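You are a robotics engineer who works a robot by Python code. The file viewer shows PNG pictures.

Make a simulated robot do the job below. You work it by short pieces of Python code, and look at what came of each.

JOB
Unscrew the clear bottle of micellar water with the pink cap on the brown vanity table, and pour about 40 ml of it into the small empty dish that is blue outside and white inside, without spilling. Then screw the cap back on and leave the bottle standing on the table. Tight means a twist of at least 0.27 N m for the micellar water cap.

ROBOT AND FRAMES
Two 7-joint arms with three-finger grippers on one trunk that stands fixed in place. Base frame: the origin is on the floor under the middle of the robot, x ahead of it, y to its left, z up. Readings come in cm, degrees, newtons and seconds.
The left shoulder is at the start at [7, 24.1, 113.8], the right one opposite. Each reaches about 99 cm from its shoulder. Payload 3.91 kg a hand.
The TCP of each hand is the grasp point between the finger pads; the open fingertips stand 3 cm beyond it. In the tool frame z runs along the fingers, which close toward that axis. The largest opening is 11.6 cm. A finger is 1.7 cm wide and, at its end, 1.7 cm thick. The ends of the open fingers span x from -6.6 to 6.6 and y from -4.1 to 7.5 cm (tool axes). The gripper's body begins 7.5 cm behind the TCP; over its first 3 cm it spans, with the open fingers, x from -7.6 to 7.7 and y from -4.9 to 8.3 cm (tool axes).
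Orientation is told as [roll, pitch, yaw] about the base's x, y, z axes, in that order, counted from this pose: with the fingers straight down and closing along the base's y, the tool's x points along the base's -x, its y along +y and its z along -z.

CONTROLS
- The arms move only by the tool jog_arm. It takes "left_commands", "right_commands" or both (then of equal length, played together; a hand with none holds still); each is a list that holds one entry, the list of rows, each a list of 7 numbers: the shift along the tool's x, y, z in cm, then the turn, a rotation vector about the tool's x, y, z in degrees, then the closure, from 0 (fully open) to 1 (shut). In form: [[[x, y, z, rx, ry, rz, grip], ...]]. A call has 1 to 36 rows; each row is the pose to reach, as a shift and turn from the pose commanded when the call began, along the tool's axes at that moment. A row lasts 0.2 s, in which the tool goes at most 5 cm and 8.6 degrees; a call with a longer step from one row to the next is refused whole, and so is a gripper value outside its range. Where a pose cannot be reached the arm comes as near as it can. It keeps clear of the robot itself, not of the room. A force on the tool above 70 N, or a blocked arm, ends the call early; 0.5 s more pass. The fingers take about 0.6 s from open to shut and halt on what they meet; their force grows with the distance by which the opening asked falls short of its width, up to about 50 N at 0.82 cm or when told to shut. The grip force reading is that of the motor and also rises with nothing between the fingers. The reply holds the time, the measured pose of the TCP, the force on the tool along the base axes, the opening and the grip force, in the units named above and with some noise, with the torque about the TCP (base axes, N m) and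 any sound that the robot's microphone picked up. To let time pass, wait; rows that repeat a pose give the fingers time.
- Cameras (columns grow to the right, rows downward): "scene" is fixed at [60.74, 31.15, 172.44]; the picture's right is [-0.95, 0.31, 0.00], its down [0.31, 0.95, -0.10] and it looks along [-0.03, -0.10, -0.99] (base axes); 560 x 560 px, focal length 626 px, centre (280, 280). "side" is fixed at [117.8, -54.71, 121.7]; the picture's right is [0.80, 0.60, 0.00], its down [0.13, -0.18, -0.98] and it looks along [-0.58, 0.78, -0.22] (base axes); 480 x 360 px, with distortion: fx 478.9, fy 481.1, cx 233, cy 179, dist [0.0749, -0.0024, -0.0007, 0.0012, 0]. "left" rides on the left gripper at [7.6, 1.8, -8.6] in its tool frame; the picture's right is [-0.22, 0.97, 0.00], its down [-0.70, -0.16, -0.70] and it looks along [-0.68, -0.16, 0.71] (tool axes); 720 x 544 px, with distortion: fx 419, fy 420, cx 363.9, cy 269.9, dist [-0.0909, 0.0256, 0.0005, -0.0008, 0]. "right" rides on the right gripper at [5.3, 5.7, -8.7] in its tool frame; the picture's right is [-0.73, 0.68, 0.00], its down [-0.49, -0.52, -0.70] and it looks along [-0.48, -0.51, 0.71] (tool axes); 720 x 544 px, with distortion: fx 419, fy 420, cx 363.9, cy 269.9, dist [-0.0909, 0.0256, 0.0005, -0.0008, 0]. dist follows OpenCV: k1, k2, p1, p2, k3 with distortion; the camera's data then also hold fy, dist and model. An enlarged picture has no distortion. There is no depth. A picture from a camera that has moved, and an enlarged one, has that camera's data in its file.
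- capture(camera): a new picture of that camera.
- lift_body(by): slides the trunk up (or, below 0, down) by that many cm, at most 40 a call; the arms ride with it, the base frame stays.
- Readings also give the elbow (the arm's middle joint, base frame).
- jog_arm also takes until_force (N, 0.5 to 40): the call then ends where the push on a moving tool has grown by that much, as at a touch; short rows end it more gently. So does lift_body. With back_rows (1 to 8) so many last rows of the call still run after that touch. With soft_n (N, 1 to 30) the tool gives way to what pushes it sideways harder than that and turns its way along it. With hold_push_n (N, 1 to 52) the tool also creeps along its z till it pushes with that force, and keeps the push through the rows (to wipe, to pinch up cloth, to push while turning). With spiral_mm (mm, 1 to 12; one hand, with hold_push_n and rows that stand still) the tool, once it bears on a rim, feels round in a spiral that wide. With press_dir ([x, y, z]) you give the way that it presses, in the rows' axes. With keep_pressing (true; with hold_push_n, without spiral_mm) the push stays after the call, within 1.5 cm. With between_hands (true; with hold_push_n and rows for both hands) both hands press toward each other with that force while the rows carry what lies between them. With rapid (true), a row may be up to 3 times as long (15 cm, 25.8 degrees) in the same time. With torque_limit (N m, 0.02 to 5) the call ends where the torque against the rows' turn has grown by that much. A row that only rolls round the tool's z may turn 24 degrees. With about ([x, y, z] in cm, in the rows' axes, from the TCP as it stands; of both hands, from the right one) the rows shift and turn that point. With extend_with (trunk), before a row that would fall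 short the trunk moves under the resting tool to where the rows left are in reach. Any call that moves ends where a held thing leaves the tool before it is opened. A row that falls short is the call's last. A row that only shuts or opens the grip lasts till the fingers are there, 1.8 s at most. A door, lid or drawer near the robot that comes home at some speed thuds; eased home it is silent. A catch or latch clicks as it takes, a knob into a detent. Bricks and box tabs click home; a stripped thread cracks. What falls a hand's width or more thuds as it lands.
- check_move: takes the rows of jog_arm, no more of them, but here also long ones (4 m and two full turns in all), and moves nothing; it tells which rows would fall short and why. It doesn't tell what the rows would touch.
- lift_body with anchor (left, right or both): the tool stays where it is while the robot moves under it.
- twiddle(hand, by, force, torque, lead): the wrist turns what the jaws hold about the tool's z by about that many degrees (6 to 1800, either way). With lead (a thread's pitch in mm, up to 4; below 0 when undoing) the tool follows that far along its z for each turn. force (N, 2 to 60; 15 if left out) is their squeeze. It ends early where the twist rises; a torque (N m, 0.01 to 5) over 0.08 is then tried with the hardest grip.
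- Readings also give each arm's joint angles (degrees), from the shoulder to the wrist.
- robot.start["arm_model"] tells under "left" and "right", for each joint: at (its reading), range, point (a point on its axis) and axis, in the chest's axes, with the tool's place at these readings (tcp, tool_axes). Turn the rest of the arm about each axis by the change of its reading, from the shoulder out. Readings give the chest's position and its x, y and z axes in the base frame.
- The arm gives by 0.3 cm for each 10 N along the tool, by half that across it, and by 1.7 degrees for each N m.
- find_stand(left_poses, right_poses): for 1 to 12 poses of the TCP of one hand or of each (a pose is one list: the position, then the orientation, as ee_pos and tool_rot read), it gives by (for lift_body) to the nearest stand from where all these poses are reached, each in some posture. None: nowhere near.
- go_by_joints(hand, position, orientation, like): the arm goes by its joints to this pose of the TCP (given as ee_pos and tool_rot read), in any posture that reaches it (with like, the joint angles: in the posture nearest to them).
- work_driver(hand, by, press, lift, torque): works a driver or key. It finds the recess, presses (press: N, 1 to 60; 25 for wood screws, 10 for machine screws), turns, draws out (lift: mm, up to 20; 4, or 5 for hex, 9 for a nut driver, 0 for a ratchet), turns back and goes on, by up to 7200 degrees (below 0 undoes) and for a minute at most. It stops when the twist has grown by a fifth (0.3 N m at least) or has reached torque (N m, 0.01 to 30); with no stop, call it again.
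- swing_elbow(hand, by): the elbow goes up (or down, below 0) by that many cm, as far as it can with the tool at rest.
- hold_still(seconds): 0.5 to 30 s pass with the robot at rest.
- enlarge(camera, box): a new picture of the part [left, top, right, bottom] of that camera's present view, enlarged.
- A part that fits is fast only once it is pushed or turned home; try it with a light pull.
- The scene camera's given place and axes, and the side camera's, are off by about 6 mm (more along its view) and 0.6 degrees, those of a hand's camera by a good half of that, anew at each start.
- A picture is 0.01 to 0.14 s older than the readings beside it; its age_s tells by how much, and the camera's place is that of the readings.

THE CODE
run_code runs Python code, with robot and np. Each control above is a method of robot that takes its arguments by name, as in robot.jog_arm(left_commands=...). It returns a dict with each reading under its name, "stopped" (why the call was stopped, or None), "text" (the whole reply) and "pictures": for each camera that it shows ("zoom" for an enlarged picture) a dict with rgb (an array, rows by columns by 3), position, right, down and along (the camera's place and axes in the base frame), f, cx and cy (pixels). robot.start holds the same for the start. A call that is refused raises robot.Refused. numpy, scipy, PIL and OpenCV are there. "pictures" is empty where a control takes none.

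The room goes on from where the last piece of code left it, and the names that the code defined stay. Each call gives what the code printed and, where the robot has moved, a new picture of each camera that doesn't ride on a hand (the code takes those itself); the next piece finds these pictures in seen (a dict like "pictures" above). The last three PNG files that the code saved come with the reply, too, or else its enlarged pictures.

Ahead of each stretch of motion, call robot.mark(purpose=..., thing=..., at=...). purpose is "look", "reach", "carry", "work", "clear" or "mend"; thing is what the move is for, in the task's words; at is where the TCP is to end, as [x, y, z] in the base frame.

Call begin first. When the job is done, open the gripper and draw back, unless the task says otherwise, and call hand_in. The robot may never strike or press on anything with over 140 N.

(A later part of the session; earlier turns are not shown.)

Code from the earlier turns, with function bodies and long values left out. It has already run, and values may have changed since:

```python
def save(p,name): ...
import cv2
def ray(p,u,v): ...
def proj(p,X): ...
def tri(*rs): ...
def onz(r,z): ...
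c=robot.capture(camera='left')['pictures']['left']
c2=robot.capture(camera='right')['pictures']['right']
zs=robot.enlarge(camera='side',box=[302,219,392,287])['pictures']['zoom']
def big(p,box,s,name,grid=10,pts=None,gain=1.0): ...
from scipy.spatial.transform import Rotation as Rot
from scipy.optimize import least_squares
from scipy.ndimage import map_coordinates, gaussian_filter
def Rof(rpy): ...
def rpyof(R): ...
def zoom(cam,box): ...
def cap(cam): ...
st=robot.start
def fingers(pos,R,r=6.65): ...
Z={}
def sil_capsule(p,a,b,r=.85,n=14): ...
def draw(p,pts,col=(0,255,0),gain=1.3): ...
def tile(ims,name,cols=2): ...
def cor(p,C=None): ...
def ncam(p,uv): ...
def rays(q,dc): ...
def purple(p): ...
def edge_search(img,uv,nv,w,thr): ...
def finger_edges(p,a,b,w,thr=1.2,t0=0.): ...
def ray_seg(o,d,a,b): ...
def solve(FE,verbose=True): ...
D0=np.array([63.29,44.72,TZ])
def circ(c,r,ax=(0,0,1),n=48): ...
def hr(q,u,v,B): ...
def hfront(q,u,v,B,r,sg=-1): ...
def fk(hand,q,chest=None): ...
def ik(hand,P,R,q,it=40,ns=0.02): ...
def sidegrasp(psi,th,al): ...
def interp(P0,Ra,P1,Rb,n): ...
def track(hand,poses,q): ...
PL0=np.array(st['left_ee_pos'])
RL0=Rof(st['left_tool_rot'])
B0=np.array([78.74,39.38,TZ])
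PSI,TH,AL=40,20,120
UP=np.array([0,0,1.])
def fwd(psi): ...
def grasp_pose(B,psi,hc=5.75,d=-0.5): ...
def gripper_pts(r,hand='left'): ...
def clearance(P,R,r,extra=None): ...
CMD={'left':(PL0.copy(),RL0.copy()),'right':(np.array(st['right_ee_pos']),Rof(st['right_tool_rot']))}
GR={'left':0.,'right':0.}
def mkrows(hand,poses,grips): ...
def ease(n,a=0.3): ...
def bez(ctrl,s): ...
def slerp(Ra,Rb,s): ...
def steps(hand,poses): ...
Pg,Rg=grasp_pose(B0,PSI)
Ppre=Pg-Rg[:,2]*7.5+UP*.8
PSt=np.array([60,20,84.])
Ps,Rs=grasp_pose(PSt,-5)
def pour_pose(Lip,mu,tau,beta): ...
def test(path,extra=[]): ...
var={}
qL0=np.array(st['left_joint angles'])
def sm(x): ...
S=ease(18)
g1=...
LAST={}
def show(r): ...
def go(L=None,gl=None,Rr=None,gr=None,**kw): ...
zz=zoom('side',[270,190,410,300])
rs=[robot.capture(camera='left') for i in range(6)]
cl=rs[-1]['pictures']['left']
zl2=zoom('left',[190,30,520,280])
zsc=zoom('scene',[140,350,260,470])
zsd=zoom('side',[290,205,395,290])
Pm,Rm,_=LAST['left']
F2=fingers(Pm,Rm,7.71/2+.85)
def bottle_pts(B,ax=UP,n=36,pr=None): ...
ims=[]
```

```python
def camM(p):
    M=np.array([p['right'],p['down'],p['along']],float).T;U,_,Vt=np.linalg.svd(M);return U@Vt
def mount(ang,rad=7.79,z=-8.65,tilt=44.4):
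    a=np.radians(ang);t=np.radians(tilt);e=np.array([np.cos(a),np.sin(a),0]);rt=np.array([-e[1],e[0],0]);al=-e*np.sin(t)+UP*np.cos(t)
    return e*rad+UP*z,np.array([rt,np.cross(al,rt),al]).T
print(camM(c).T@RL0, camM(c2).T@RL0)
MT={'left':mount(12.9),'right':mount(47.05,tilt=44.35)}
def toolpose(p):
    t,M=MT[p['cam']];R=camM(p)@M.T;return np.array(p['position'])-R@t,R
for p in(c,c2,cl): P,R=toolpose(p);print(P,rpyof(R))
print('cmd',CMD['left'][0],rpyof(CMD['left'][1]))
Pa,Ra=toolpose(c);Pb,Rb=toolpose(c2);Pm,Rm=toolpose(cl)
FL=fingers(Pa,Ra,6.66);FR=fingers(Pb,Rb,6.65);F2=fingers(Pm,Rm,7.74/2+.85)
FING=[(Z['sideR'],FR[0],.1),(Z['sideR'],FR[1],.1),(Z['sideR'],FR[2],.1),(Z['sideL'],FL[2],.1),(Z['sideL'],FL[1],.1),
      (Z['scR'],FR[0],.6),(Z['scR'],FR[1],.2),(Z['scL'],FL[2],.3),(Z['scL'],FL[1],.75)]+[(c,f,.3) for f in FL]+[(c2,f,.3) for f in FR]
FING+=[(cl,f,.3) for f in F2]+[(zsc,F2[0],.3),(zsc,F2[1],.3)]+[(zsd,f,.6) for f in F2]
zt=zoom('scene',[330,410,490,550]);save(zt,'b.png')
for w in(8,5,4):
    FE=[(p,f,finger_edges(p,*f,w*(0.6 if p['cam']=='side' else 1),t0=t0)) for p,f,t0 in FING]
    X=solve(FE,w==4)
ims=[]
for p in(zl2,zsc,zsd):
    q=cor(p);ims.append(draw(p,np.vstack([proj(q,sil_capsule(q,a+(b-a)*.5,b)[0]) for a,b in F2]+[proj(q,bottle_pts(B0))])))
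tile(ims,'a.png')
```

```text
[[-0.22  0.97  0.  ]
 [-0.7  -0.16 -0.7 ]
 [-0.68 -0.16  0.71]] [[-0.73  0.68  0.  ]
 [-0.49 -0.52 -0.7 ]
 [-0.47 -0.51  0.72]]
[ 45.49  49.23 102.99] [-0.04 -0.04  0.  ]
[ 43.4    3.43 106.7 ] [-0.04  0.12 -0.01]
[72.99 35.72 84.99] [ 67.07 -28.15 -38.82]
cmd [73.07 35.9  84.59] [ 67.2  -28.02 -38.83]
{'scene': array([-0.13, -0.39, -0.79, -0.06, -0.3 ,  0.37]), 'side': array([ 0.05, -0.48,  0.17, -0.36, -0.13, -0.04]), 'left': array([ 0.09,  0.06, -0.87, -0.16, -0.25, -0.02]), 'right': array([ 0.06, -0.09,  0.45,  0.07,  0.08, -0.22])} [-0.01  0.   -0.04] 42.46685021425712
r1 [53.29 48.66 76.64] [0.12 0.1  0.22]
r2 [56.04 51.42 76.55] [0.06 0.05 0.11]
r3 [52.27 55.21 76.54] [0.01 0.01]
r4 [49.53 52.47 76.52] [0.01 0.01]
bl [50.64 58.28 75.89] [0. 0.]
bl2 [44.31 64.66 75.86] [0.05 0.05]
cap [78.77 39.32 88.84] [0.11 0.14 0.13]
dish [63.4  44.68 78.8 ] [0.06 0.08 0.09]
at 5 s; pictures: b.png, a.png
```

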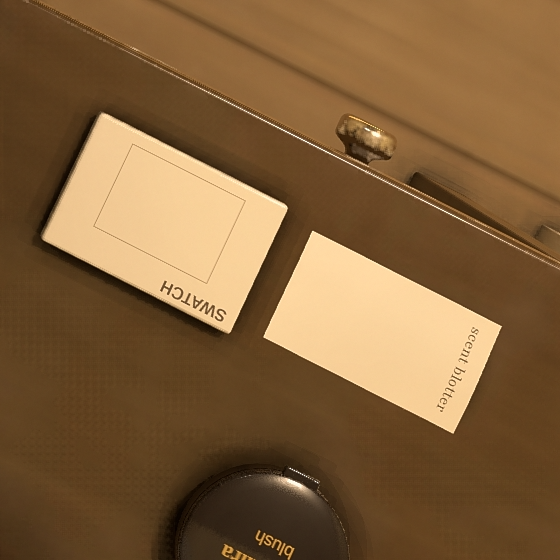

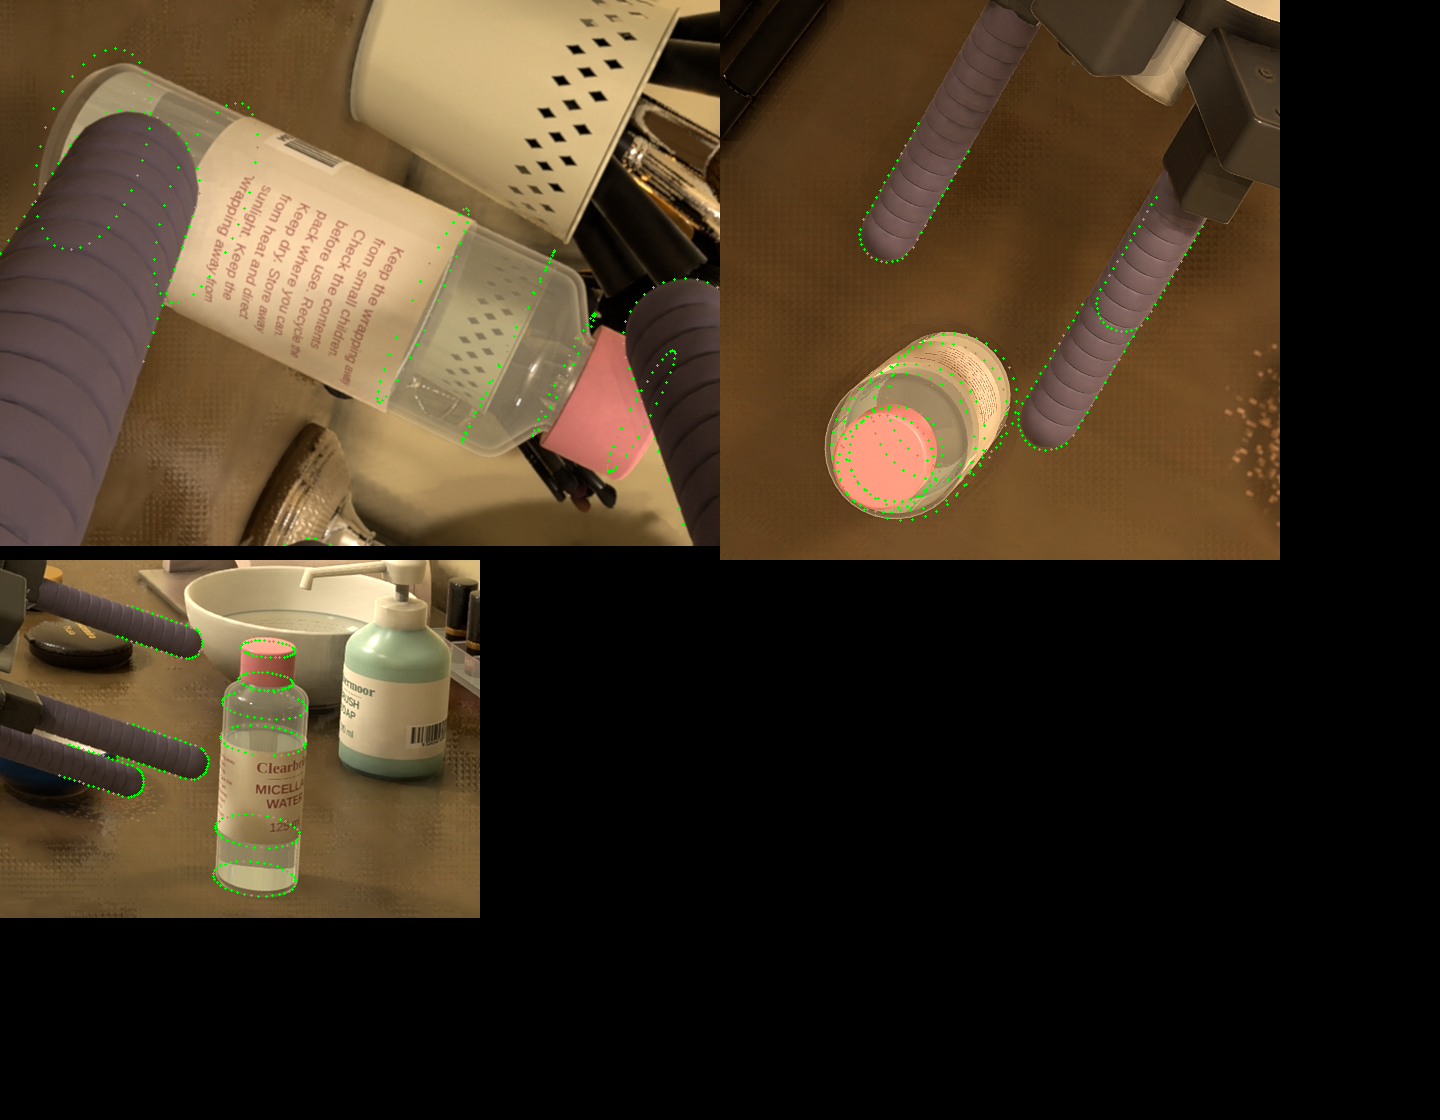

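```python
def feat(p,kind):
    a=gaussian_filter(np.asarray(p['rgb']).astype(float),(0.7,0.7,0))
    if kind=='pink': return (a[...,0]-a[...,1])/(a.sum(2)+30)*400
    return a[...,0]
def cyl_sil(q,B,ax,r,h0,h1,n=10):
    o=np.array(q['position']);v=B-o;vp=v-ax*(v@ax);D=np.linalg.norm(vp);vp/=D;s=np.cross(ax,vp)
    N=np.array([sg*s*np.sqrt(1-(r/D)**2)-vp*r/D for h in range(n) for sg in(1,-1)]);H=np.repeat(np.linspace(h0,h1,n),2)
    return B+H[:,None]*ax+r*N,N
def front_arc(q,B,ax,r,h,sgn,n=15,span=60,back=False):
    o=np.array(q['position']);v=B-o;vp=v-ax*(v@ax);vp/=np.linalg.norm(vp);s=np.cross(ax,vp);t=np.radians(np.linspace(-span,span,n))
    N=np.outer(np.cos(t),vp*(1 if back else -1))+np.outer(np.sin(t),s)
    return B+h*ax+r*N,(N if back else np.tile(ax*sgn,(n,1)))
def find(p,X,N,kind,w,thr):
    q=cor(p);uv=proj(q,X);nv=proj(q,X+N*.03)-uv;nv/=np.linalg.norm(nv,axis=1)[:,None]
    e,idx=edge_search(feat(p,kind),uv,nv,w,thr)
    if len(e)==0: return e
    pu=purple(p);keep=[pu[max(0,int(y)-5):int(y)+6,max(0,int(x)-5):int(x)+6].max()<-2 or kind=='pink' for x,y in e]
    return e[np.array(keep)]
def r_sil(o,d,B,ax):
    n=np.cross(d,ax);n/=np.linalg.norm(n,axis=1)[:,None];return np.abs(n@(B-o))
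def h_hit(o,d,B,ax,r,sg=-1):
    w=o-B;wp=w-ax*(w@ax);dp=d-np.outer(d@ax,ax);A=(dp**2).sum(1);b=dp@wp;disc=np.maximum(b*b-A*(wp@wp-r*r),1e-6)
    t=(-b+sg*np.sqrt(disc))/A;return w@ax+t*(d@ax)
BM=dict(RL=2.125,RC=1.355,h0=3.17,h1=8.17,hT=13.1,hB=11.37)
def bottle_edges(p,B,ax,w,capon=True):
    q=cor(p);E={}
    E['ls']=find(p,*cyl_sil(q,B,ax,BM['RL'],3.6,7.8),'r',w,2.5)
    E['l1']=find(p,*front_arc(q,B,ax,BM['RL'],BM['h1'],1),'r',w,2.5)
    E['l0']=find(p,*front_arc(q,B,ax,BM['RL'],BM['h0'],-1),'r',w,2.5)
    if capon:
        E['cs']=find(p,*cyl_sil(q,B,ax,BM['RC'],11.6,12.8,6),'pink',w,3)
        E['cb']=find(p,*front_arc(q,B,ax,BM['RC'],BM['hB'],-1),'pink',w,3)
    return {k:v for k,v in E.items() if len(v)}
def bres(p,E,B,ax,M):
    q=cor(p);r=[]
    for k,e in E.items():
        o,d=rays(q,ncam(p,e))
        if k=='ls': r+=list(r_sil(o,d,B,ax)-M['RL'])
        if k=='cs': r+=list(r_sil(o,d,B,ax)-M['RC'])
        if k in('l0','l1','cb'):
            cs=np.sqrt(1-(d@ax)**2)
            r+=list((h_hit(o,d,B,ax,M['RC' if k=='cb' else 'RL'])-M[{'l0':'h0','l1':'h1','cb':'hB'}[k]])*cs)
    return np.array(r)
B=np.array([78.85,39.32,75.82])
for w in(12,6,4):
    EE=[(p,bottle_edges(p,B,UP,w*(.5 if p['cam']!='left' else 1))) for p in(zl2,zsd,zs,zsc)]
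    EE[3]=(zsc,{k:v for k,v in EE[3][1].items() if k in('cs',)})
    def res(x):
        M=dict(BM,RL=x[3],RC=x[4],h0=x[5],hB=x[6]);return np.concatenate([bres(p,E,x[:3],UP,M) for p,E in EE])/.02
    s=least_squares(res,np.r_[B,BM['RL'],BM['RC'],BM['h0'],BM['hB']],loss='cauchy');B=s.x[:3];print(s.x.round(3),np.median(np.abs(s.fun)))
BM.update(RL=s.x[3],RC=s.x[4],h0=s.x[5],hB=s.x[6])
ims=[]
for p,E in EE:
    im=draw(p,proj(cor(p),bottle_pts(B)))
    for e in np.vstack(list(E.values())): cv2.circle(im,(int(round(e[0])),int(round(e[1]))),1,(0,0,255),-1)
    ims.append(im)
tile(ims,'a.png')
```

```text
[78.87 39.26 75.91  2.13  1.34  3.17 11.33] 0.4733458330650313
[78.87 39.26 75.91  2.14  1.33  3.17 11.33] 0.42398745274792426
[78.87 39.26 75.91  2.14  1.33  3.17 11.33] 0.4282749649852091
at 5 s; pictures: a.png
```

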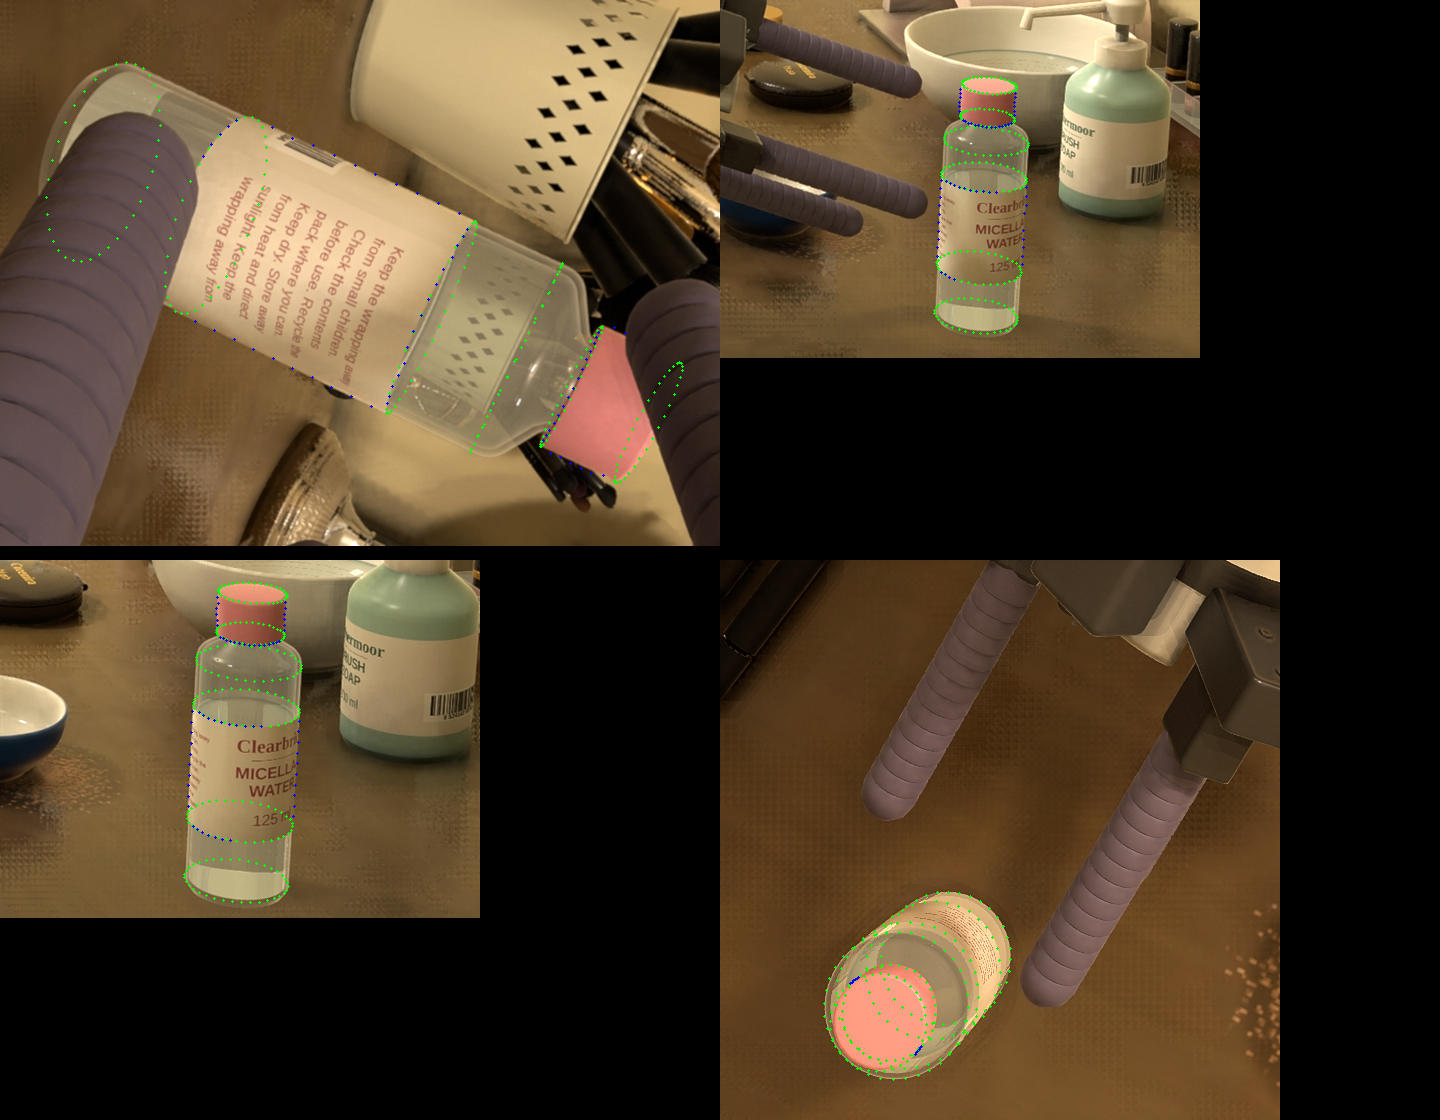

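```python
B0=B.copy();TZ=75.88;D0=np.array([63.41,44.64,TZ])
CMD['left']=(Pm.copy(),Rm.copy())
Pg,Rg=grasp_pose(B0,PSI,hc=5.85)
S=ease(7)
path=[(bez([Pm,Pg+UP*.3],s),slerp(Rm,Rg,s)) for s in S]
for P,R in path[2:]: print(np.round(clearance(P,R,4.72),2))
path+=[(Pg,Rg),(Pg,Rg),(Pg,Rg)]
robot.mark(purpose='reach',thing='bottle of micellar water',at=Pg.round(1).tolist())
r=go(path,[.33]*7+[.43,.53,.53])
cl=cap('left');save(cl,'a.png');print(toolpose(cl)[0],rpyof(toolpose(cl)[1]),Pg)
zsd2=zoom('side',[290,205,395,290]);save(zsd2,'b.png')
```

```text
[ 2.41  4.49  0.46 16.85 13.05]
[ 1.85  3.64  0.42 16.34 12.72]
[ 1.29  2.89  0.4  15.89 12.49]
[ 0.78  2.3   0.39 15.56 12.37]
[ 0.58  2.08  0.38 15.44 12.34]
stopped: None t 7.0
left [78.56 40.45 81.45] [67.5, -27.9, -38.9] err [-0.04  0.14 -0.13] [ 0.28 -0.07  0.07] F [0.7, 0.5, 1.5] T [-0.03, -0.01, 0.0] w 5.7 gf 15.4 q [109.8, -2.5, -6.1, 85.5, 34.3, 56.6, -89.6] elb [42.79, 22.67, 123.32]
right [ 43.41   3.39 106.64] [-0.1, 0.0, 0.0] err [ 0.12 -0.09 -0.05] [-0.1  0.   0. ] F [0.3, 0.6, 1.0] T [0.01, -0.01, 0.0] w 11.6 gf 0.1 q [126.4, 21.7, 77.5, 112.3, 93.1, 96.0, -125.1] elb [36.11, -34.85, 134.5]
["left joints allow a turn about the tool's z of: [50.0, -360.0]", 'chest position: [0.47, 0.1, 113.82]']
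[78.69 40.31 81.29] [ 67.52 -27.97 -38.84] [78.6  40.31 81.58]
at 7 s; pictures: scene, side, a.png, b.png
```

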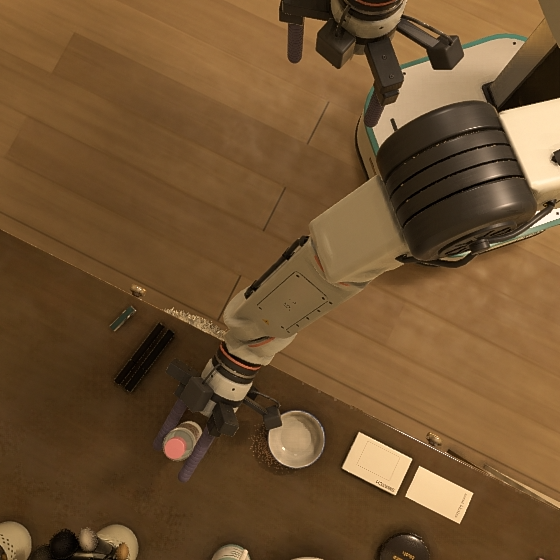

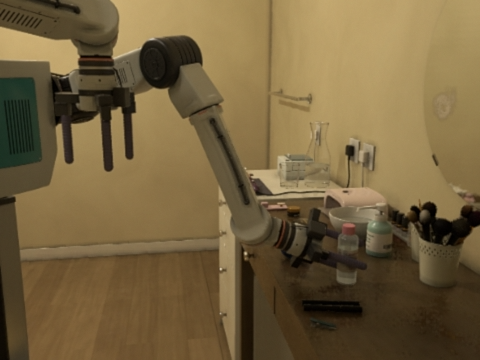

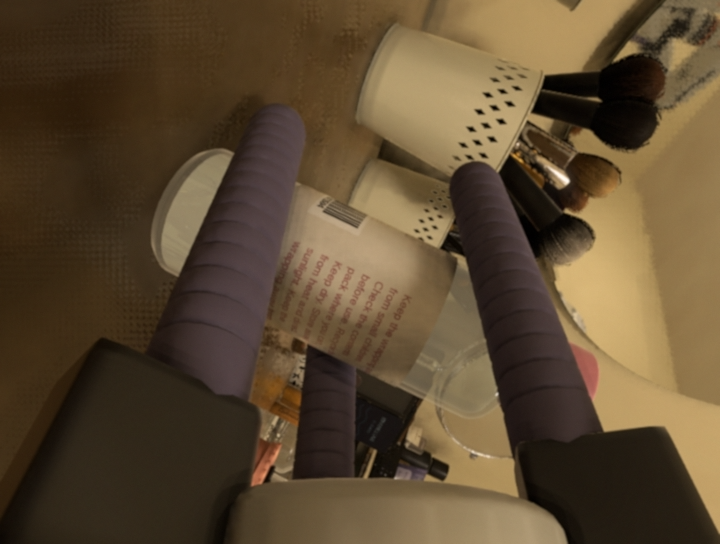

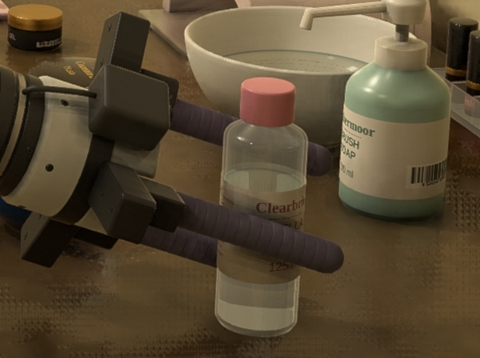

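```python
def fit_bottle(pics,B,ax,capon=True,ws=(8,5,4),name=None,prior=2.0):
    for w in ws:
        EE=[(p,bottle_edges(p,B,ax,w*(.6 if p['cam']=='side' else 1),capon)) for p in pics]
        EE=[(p,{k:v for k,v in E.items() if p['cam']!='scene' or k=='cs'}) for p,E in EE]
        e1=np.cross(ax,[1,.3,.1]);e1/=np.linalg.norm(e1);e2=np.cross(ax,e1);C=B+ax*6
        def un(x):
            a=ax+np.radians(x[3])*e1+np.radians(x[4])*e2;a/=np.linalg.norm(a);return C+x[:3]-a*6,a
        s=least_squares(lambda x:np.r_[np.concatenate([bres(p,E,*un(x),BM) for p,E in EE])/.02,x[:3]/.5,x[3:]/prior],np.zeros(5),loss='cauchy')
        B,ax=un(s.x)
    print('fit',B.round(2),(ax*57.3).round(2),np.median(np.abs(s.fun)),[sum(len(v) for v in E.values()) for p,E in EE])
    if name:
        ims=[]
        for p,E in EE:
            im=draw(p,proj(cor(p),bottle_pts(B,ax)))
            for v in E.values():
                for e in v: cv2.circle(im,(int(round(e[0])),int(round(e[1]))),1,(0,0,255),-1)
            ims.append(im)
        tile(ims,name)
    return B,ax
zsc2=zoom('scene',[130,385,235,490])
Bh,ah=fit_bottle([cl,zsd2,zsc2],B0,UP,name='a.png')
Pm,Rm=toolpose(cl);print('in tool',Rm.T@(Bh-Pm),Rm.T@ah)
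F3=fingers(Pm,Rm,5.7/2+.85)
tile([draw(p,np.vstack([proj(cor(p),sil_capsule(cor(p),a+(b-a)*.3,b)[0]) for a,b in F3])) for p in(cl,zsd2,zsc2)],'b.png')
for a,b in F3:
    u=(b-a)/np.linalg.norm(b-a);n=np.cross(u,ah);n/=np.linalg.norm(n);print('gap',abs(n@(a-Bh))-.85-2.11)
```

```text
fit [78.93 39.19 75.92] [-0.59  0.22 57.3 ] 0.3569842295153891 [19, 37, 12]
in tool [ 1.74 -5.04  1.31] [-0.46  0.82 -0.34]
gap -0.1971611336940855
gap -0.21239547978103746
gap -0.118876119195233
at 7 s; pictures: a.png, b.png
```

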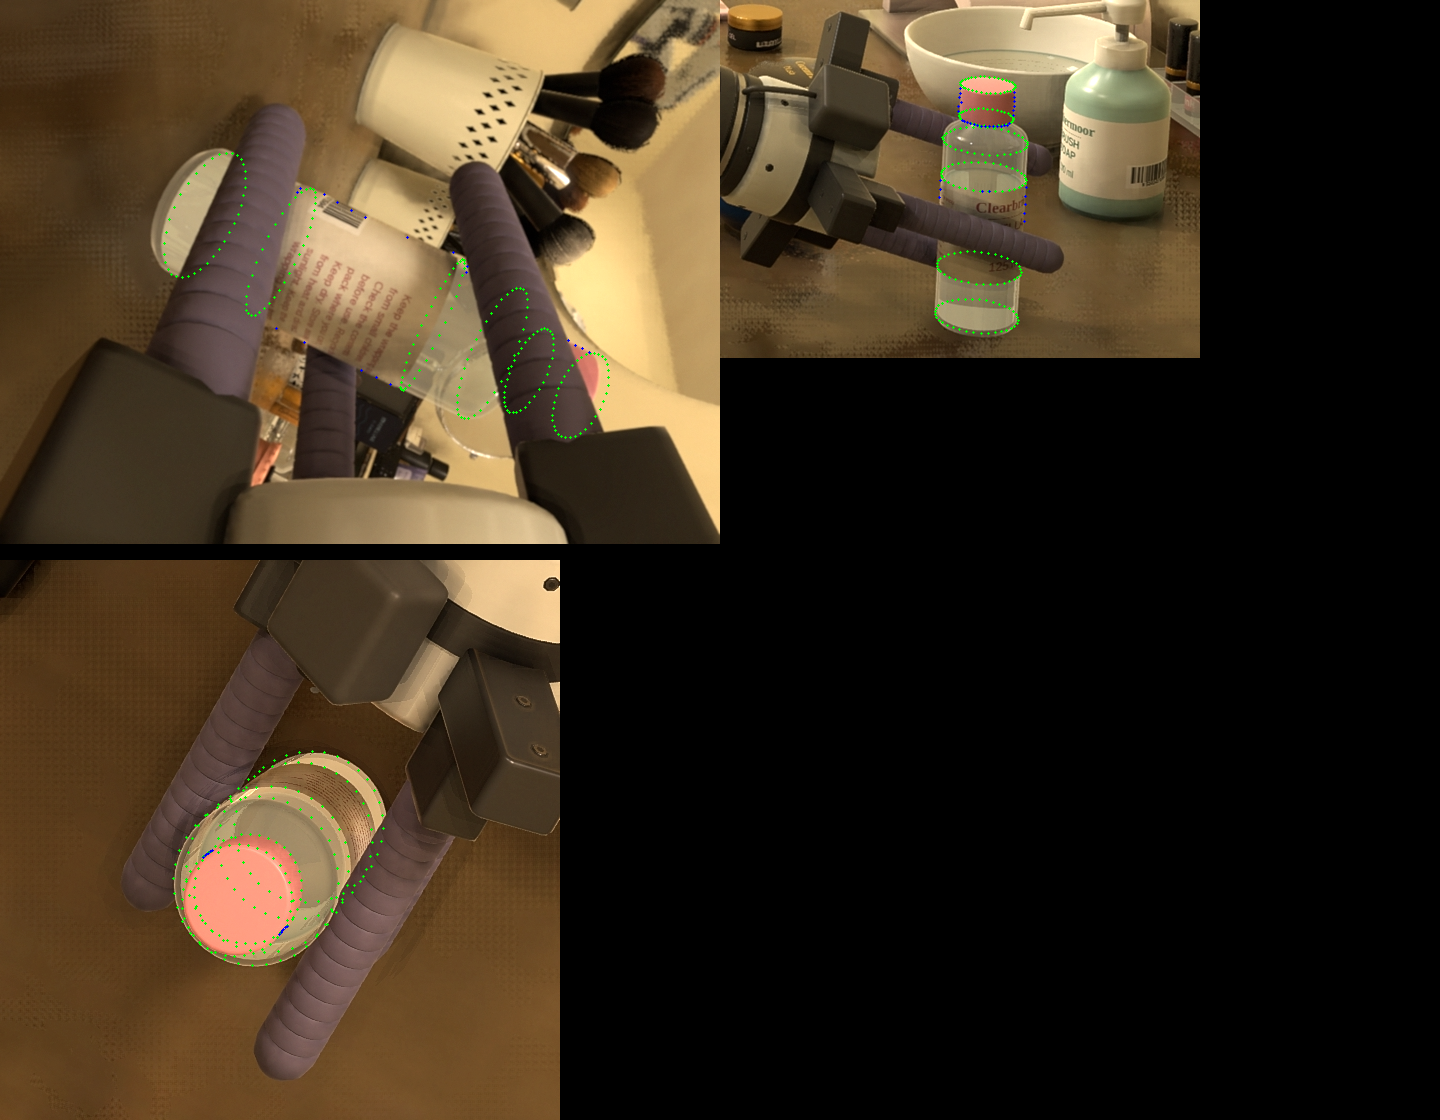

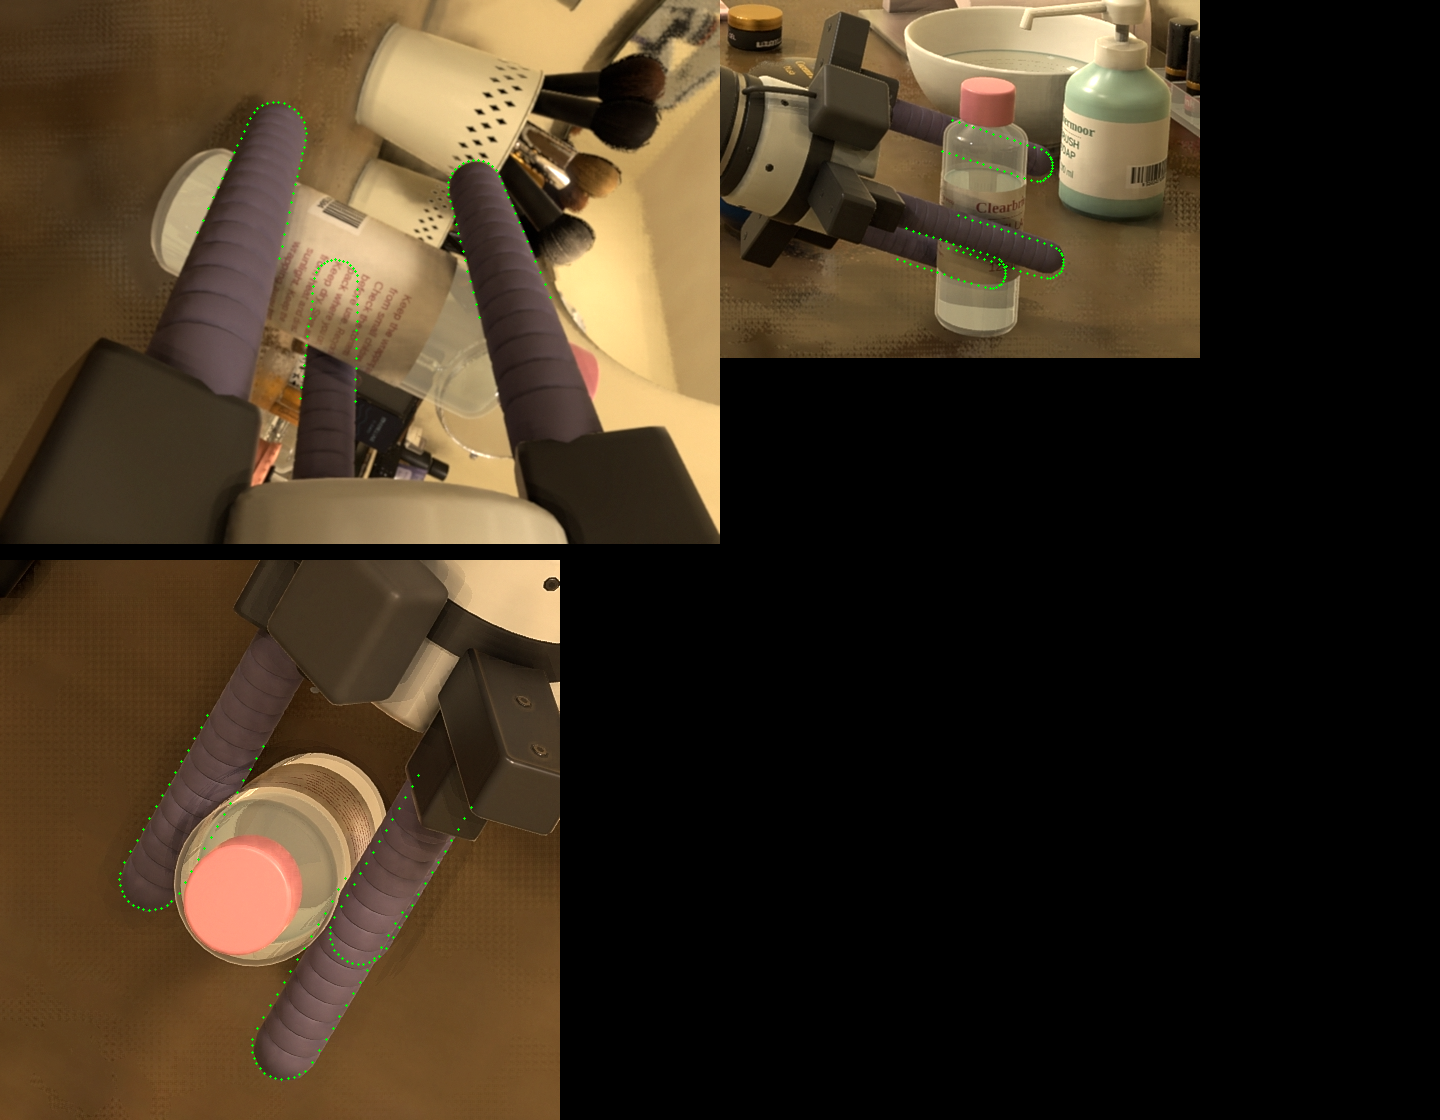

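```python
CMD['left']=(Pm.copy(),Rm.copy())
bt,at_=Rm.T@(Bh-Pm),Rm.T@ah   # bottle base and axis in the left tool frame
PSt=np.array([60,19.5,84.]);PSIS=-5
def upright(Bp,psi):
    R=sidegrasp(psi,TH,AL);a=R@at_;v=np.cross(a,UP);R=Rot.from_rotvec(v).as_matrix()@R
    return Bp-R@bt,R
def bottle_spheres(): return np.array([[*(bt+at_*h),2.11] for h in np.linspace(1.5,11.2,6)])
def armspheres(hand,q,P,R,r,extra=None):
    pt=fk(hand,q)[3];G=gripper_pts(r,hand)
    if extra is not None: G=np.vstack([G,extra])
    W=np.c_[P+G[:,:3]@R.T,G[:,3]]
    A=[[*(pt[3]+(pt[5]-pt[3])*t),8 if t==0 else 5.5] for t in np.linspace(0,1,8)]
    return np.vstack([W,A])
def between(L,Rr,rl=3.7,rr=3.2):
    QL,eL=track('left',L,LAST['left'][2]);QR,eR=track('right',Rr,LAST['right'][2]);o=[]
    for ql,qr,(P,R),(P2,R2) in zip(QL,QR,L,Rr):
        a=armspheres('left',ql,P,R,rl,bottle_spheres());b=armspheres('right',qr,P2,R2,rr)
        o.append((np.linalg.norm(a[:,None,:3]-b[None,:,:3],axis=2)-a[:,None,3]-b[None,:,3]).min())
    return np.round(o,1),QL[-1].round(),QR[-1].round(),round(eL,3),round(eR,3)
CMD['right']=(Pb.copy(),Rb.copy())
N=21;S=ease(N,.25)
L=[upright(bez([Bh,Bh+[0,0,9],Bh+[-8,-8,8],PSt],s),PSI+(PSIS-PSI)*sm((s-.08)/.92)) for s in S]
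YAWR=-125
Phov=PSt+UP*(14.15+4.3)
Rr=[(bez([Pb,Pb+[4,-1,2],Phov+[-2,-6,4],Phov],sm((s-.15)/.85)),Rof([0,0,YAWR*s])) for s in S]
print(steps('left',L),steps('right',Rr));print(between(L,Rr))
print([np.round(clearance(P,R,3.7)[:2],1).tolist() for P,R in L[:10]])
gr=[.6*sm(s*1.2) for s in S]
print(robot.check_move(left_commands=[mkrows('left',L,.58)],right_commands=[mkrows('right',Rr,gr)])['text'])
```

```text
(np.float64(2.4429170344410838), np.float64(4.251382914212533)) (np.float64(3.0260261060455096), np.float64(7.264019275011173))
(array([4.6, 5. , 5.6, 6.2, 6.6, 6.8, 6.5, 6.4, 6.1, 6.4, 7.2, 6.2, 5.1, 5. , 6.1, 2.5, 1.1, 2.1, 1.7, 1.9, 2.1]), array([132.,   2.,   4., 132., -26.,  83., -90.]), array([113., -11.,  73.,  58.,  89., 102., -23.]), np.float64(0.0), np.float64(0.0))
[[1.1, 1.9], [1.7, 2.5], [2.7, 3.4], [3.7, 4.4], [4.8, 5.0], [5.7, 5.6], [6.5, 6.2], [7.1, 6.7], [7.7, 7.2], [8.1, 7.7]]
every row is in reach
at 7 s; pictures: scene, side
```

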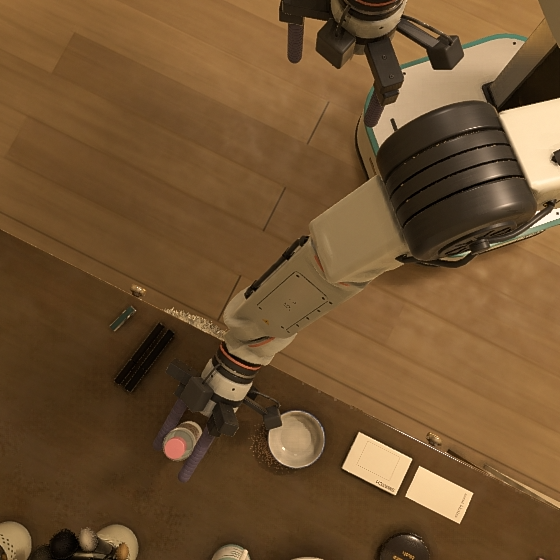

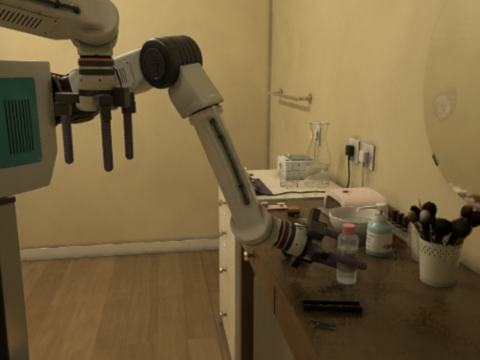

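```python
Rr=[(bez([Pb,Pb+[5,-2,1],Phov+[1,-6,5],Phov],sm((s-.15)/.85)**1.5),Rof([0,0,YAWR*s])) for s in S]
b_=between(L,Rr);print(steps('right',Rr),b_)
ck=robot.check_move(left_commands=[mkrows('left',L,.58)],right_commands=[mkrows('right',Rr,gr)])['text'];print(ck)
if b_[0].min()>1.8 and 'every row' in ck:
    robot.mark(purpose='carry',thing='bottle of micellar water',at=L[-1][0].round(1).tolist())
    r=go(L,.585,Rr,gr)
    cl=cap('left');cr=cap('right');tile([cl['rgb'],cr['rgb']],'a.png')
    for p in(cl,cr): print(toolpose(p)[0],rpyof(toolpose(p)[1]),CMD[p['cam']][0])
    zsd3=zoom('side',[160,150,290,250]);save(zsd3,'b.png')
```

```text
(np.float64(3.6412751835752126), np.float64(7.264019275011173)) (array([4.6, 5. , 5.6, 6.2, 6.5, 6.7, 6.8, 7.1, 7.2, 7.7, 8.8, 8.9, 7.5, 6.9, 7.2, 3.9, 1.9, 2.5, 1.7, 1.9, 2.1]), array([132.,   2.,   4., 132., -26.,  83., -90.]), array([113., -11.,  73.,  58.,  89., 102., -23.]), np.float64(0.0), np.float64(0.0))
every row is in reach
at 7 s; pictures: scene, side
```

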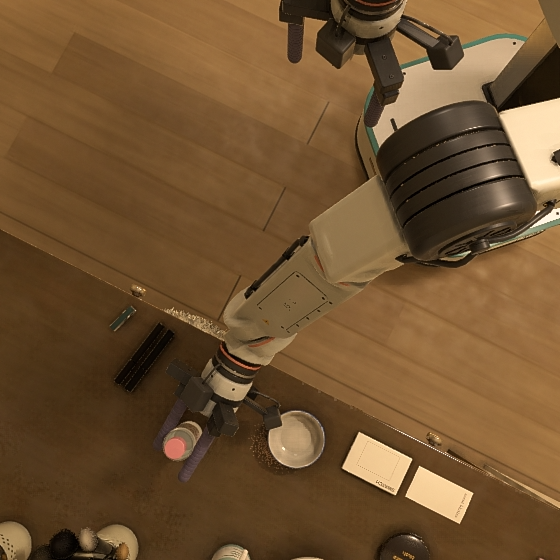

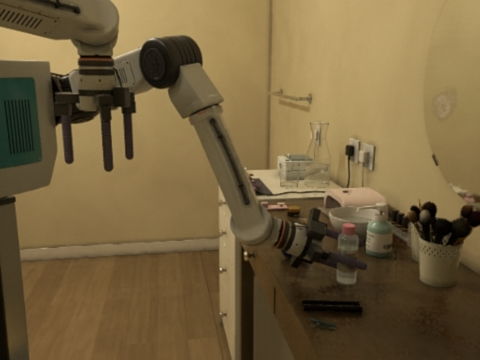

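```python
robot.mark(purpose='carry',thing='bottle of micellar water',at=L[-1][0].round(1).tolist())
r=go(L,.585,Rr,gr)
cl=cap('left');cr=cap('right');tile([cl['rgb'],cr['rgb']],'a.png')
for p in(cl,cr): print(toolpose(p)[0],rpyof(toolpose(p)[1]),CMD[p['cam']][0])
zsd3=zoom('side',[160,150,290,250]);save(zsd3,'b.png')
```

```text
stopped: None t 11.8
left [60.47 20.63 89.71] [66.8, -27.4, -83.6] err [-0.18  0.23  0.33] [-0.08  0.44  0.04] F [-0.3, -0.9, -1.2] T [-0.03, -0.01, 0.03] w 5.68 gf 46.4 q [133.3, -7.8, 0.2, 133.8, -24.9, 83.6, -79.0] elb [36.06, 18.9, 136.81]
right [ 59.8   19.61 102.53] [0.0, 0.0, -124.8] err [-0.2   0.11  0.08] [0.  0.  0.2] F [-0.1, 0.4, 0.0] T [0.0, -0.02, 0.03] w 4.62 gf 0.0 q [115.4, -10.5, 70.1, 59.9, 93.1, 99.9, -22.1] elb [39.78, -14.48, 128.15]
["left joints allow a turn about the tool's z of: [20.0, -340.0]", "right joints allow a turn about the tool's z of: [190.0, -150.0]", 'chest position: [0.47, 0.16, 113.89]']
[60.39 20.48 89.55] [ 66.87 -27.51 -83.6 ] [60.65 20.4  89.38]
[ 59.99  19.62 102.57] [  -0.01   -0.06 -124.9 ] [ 60.    19.5  102.45]
at 12 s; pictures: scene, side, a.png, b.png
```

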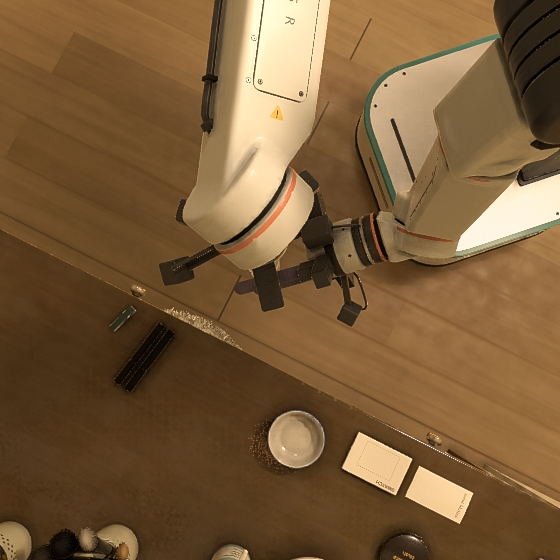

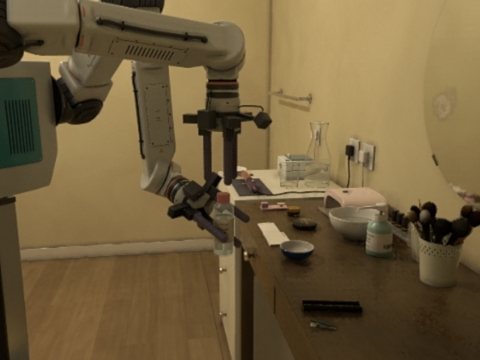

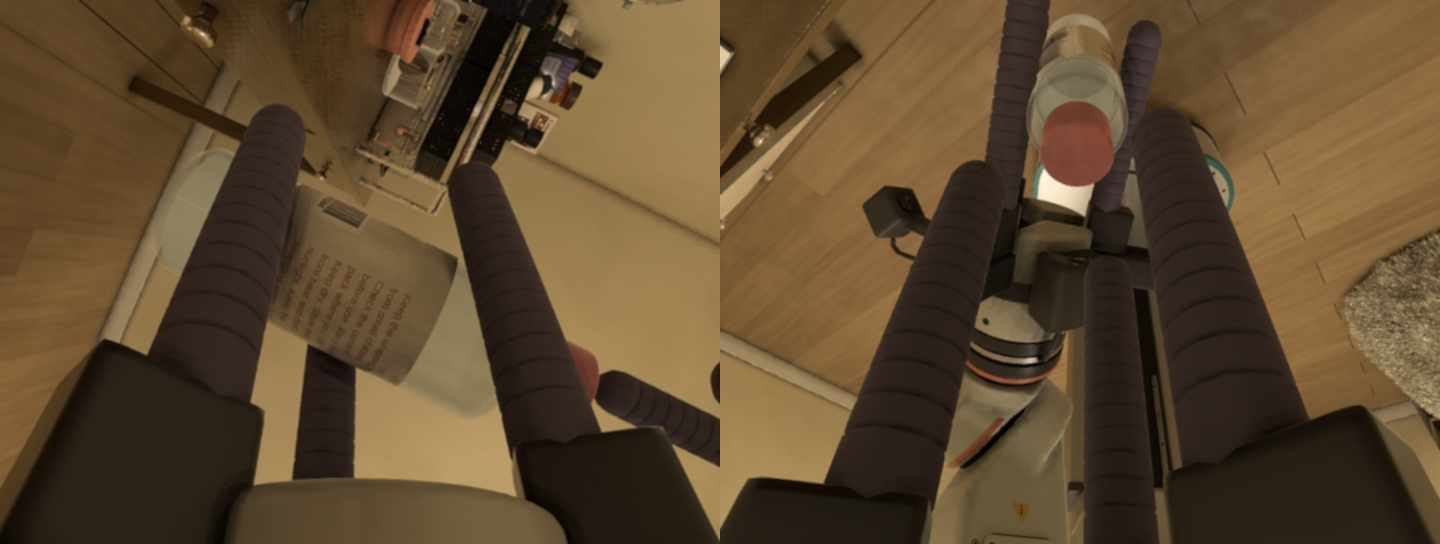

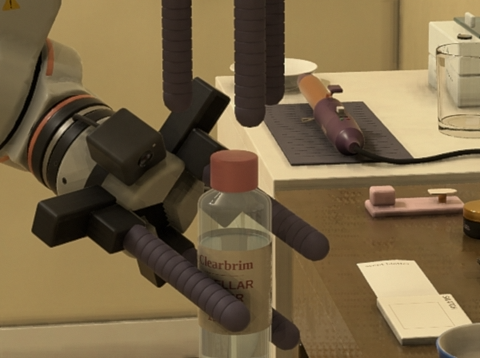

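```python
PL,RL=toolpose(cl);PR,RR=toolpose(cr)
Bs,as_=PL+RL@bt,RL@at_;print('pred',Bs,as_*57.3)
zr=zoom('right',[270,0,450,200]);zsd3=zoom('side',[170,165,290,262]);zl3=zoom('left',[140,130,640,460])
F4=fingers(PR,RR,4.63/2+.85);F5=fingers(PL,RL,5.68/2+.85)
FING2=FING+[(cr,f,.3) for f in F4]+[(zsd3,F4[0],.6),(zsd3,F4[1],.6),(zsd3,F4[2],.6),(zsd3,F5[1],.5),(zr,F5[0],.4),(zr,F5[1],.75)]
for w in(8,5,4):
    FE=[(p,f,finger_edges(p,*f,w*(0.6 if p['cam']=='side' else 1),t0=t0,thr=.8)) for p,f,t0 in FING2]
    X=solve(FE,w==4)
Bs2,as2=fit_bottle([zl3,zr,zsd3],Bs,as_,name='a.png',prior=1.)
print('cap centre pred',Bs+as_*12.3,'fit',Bs2+as2*12.3)
tile([draw(p,np.vstack([proj(cor(p),sil_capsule(cor(p),a+(b-a)*.3,b)[0]) for a,b in F4+F5])) for p in(cl,cr,zsd3,zr)],'b.png')
CMD['left']=(PL,RL);CMD['right']=(PR,RR)
for mu in(-40,-50,-60):
    pp=[pour_pose(D0+UP*h-fwd(mu)*1.2,mu,t,-20*min(1,t/60)) for t,h in((20,17),(45,13),(60,9),(75,7),(88,6),(95,6))]
    print(mu,robot.check_move(left_commands=[mkrows('left',[(PL+[0,10,0],RL)]+pp,.585)])['text'][:300])
    Q,e=track('left',[x for a,b in zip([(PL,RL)]+pp,pp) for x in interp(*a,*b,4)],LAST['left'][2]);print(Q[3::4].round(),e)
```

```text
pred [59.71 19.57 84.18] [ 0.36  0.18 57.3 ]
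{'scene': array([-0.06, -0.39, -0.78, -0.06, -0.36,  0.35]), 'side': array([ 0.15, -0.44,  0.1 , -0.36, -0.17, -0.09]), 'left': array([ 0.08,  0.02, -0.83, -0.19, -0.22, -0.03]), 'right': array([-0.01, -0.13,  0.47,  0.01,  0.42,  0.05])} [-0.01 -0.   -0.  ] 83.4007708174247
r1 [53.31 48.66 76.6 ] [0.12 0.1  0.22]
r2 [56.06 51.43 76.51] [0.06 0.05 0.1 ]
r3 [52.28 55.21 76.5 ] [0. 0.]
r4 [49.55 52.47 76.48] [0.01 0.01]
bl [50.66 58.29 75.84] [0. 0.]
bl2 [44.33 64.66 75.83] [0.05 0.05]
cap [78.8  39.34 88.81] [0.11 0.15 0.14]
dish [63.42 44.69 78.77] [0.06 0.09 0.1 ]
fit [59.58 19.49 84.02] [ 1.59  1.23 57.26] 0.6160920207952891 [5, 50, 35]
cap centre pred [59.79 19.6  96.48] fit [59.92 19.76 96.31]
-40 left hand would fall short: row 7 (row 7: joint 2, 7 at its end (1 is at the shoulder); short by 0.4 cm and 3.0 degrees; another posture of the arm reaches the last pose; with extend_with the robot looks for a place from which the rows are in reach)
[[ 125.    0.  -12.  119.   25.   67.  -98.]
 [ 123.   -4.  -16.  118.   30.   58. -117.]
 [ 119.   -7.  -18.  115.   38.   52. -131.]
 [ 116.  -13.  -20.  112.   54.   49. -149.]
 [ 113.  -17.  -22.  109.   65.   50. -169.]
 [ 110.  -23.  -28.  108.   77.   45. -172.]] 0.1013256501399131
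-50 every row is in reach
[[ 125.    2.  -16.  120.    8.   69.  -91.]
 [ 122.   -4.  -21.  119.   12.   60. -107.]
 [ 118.   -8.  -23.  117.   19.   53. -119.]
 [ 114.  -15.  -26.  114.   34.   49. -135.]
 [ 111.  -20.  -28.  112.   47.   47. -151.]
 [ 110.  -21.  -28.  111.   53.   48. -162.]] 2.4548594996230768e-05
-60 every row is in reach
[[ 124.    4.  -20.  120.   -9.   71.  -87.]
 [ 120.   -3.  -26.  119.   -6.   64. -101.]
 [ 116.   -7.  -28.  117.    0.   58. -112.]
 [ 112.  -14.  -30.  115.   14.   54. -125.]
 [ 109.  -19.  -32.  114.   27.   51. -139.]
 [ 108.  -21.  -32.  113.   33.   51. -149.]] 2.5305496284782766e-05
at 12 s; pictures: scene, side, a.png, b.png
```

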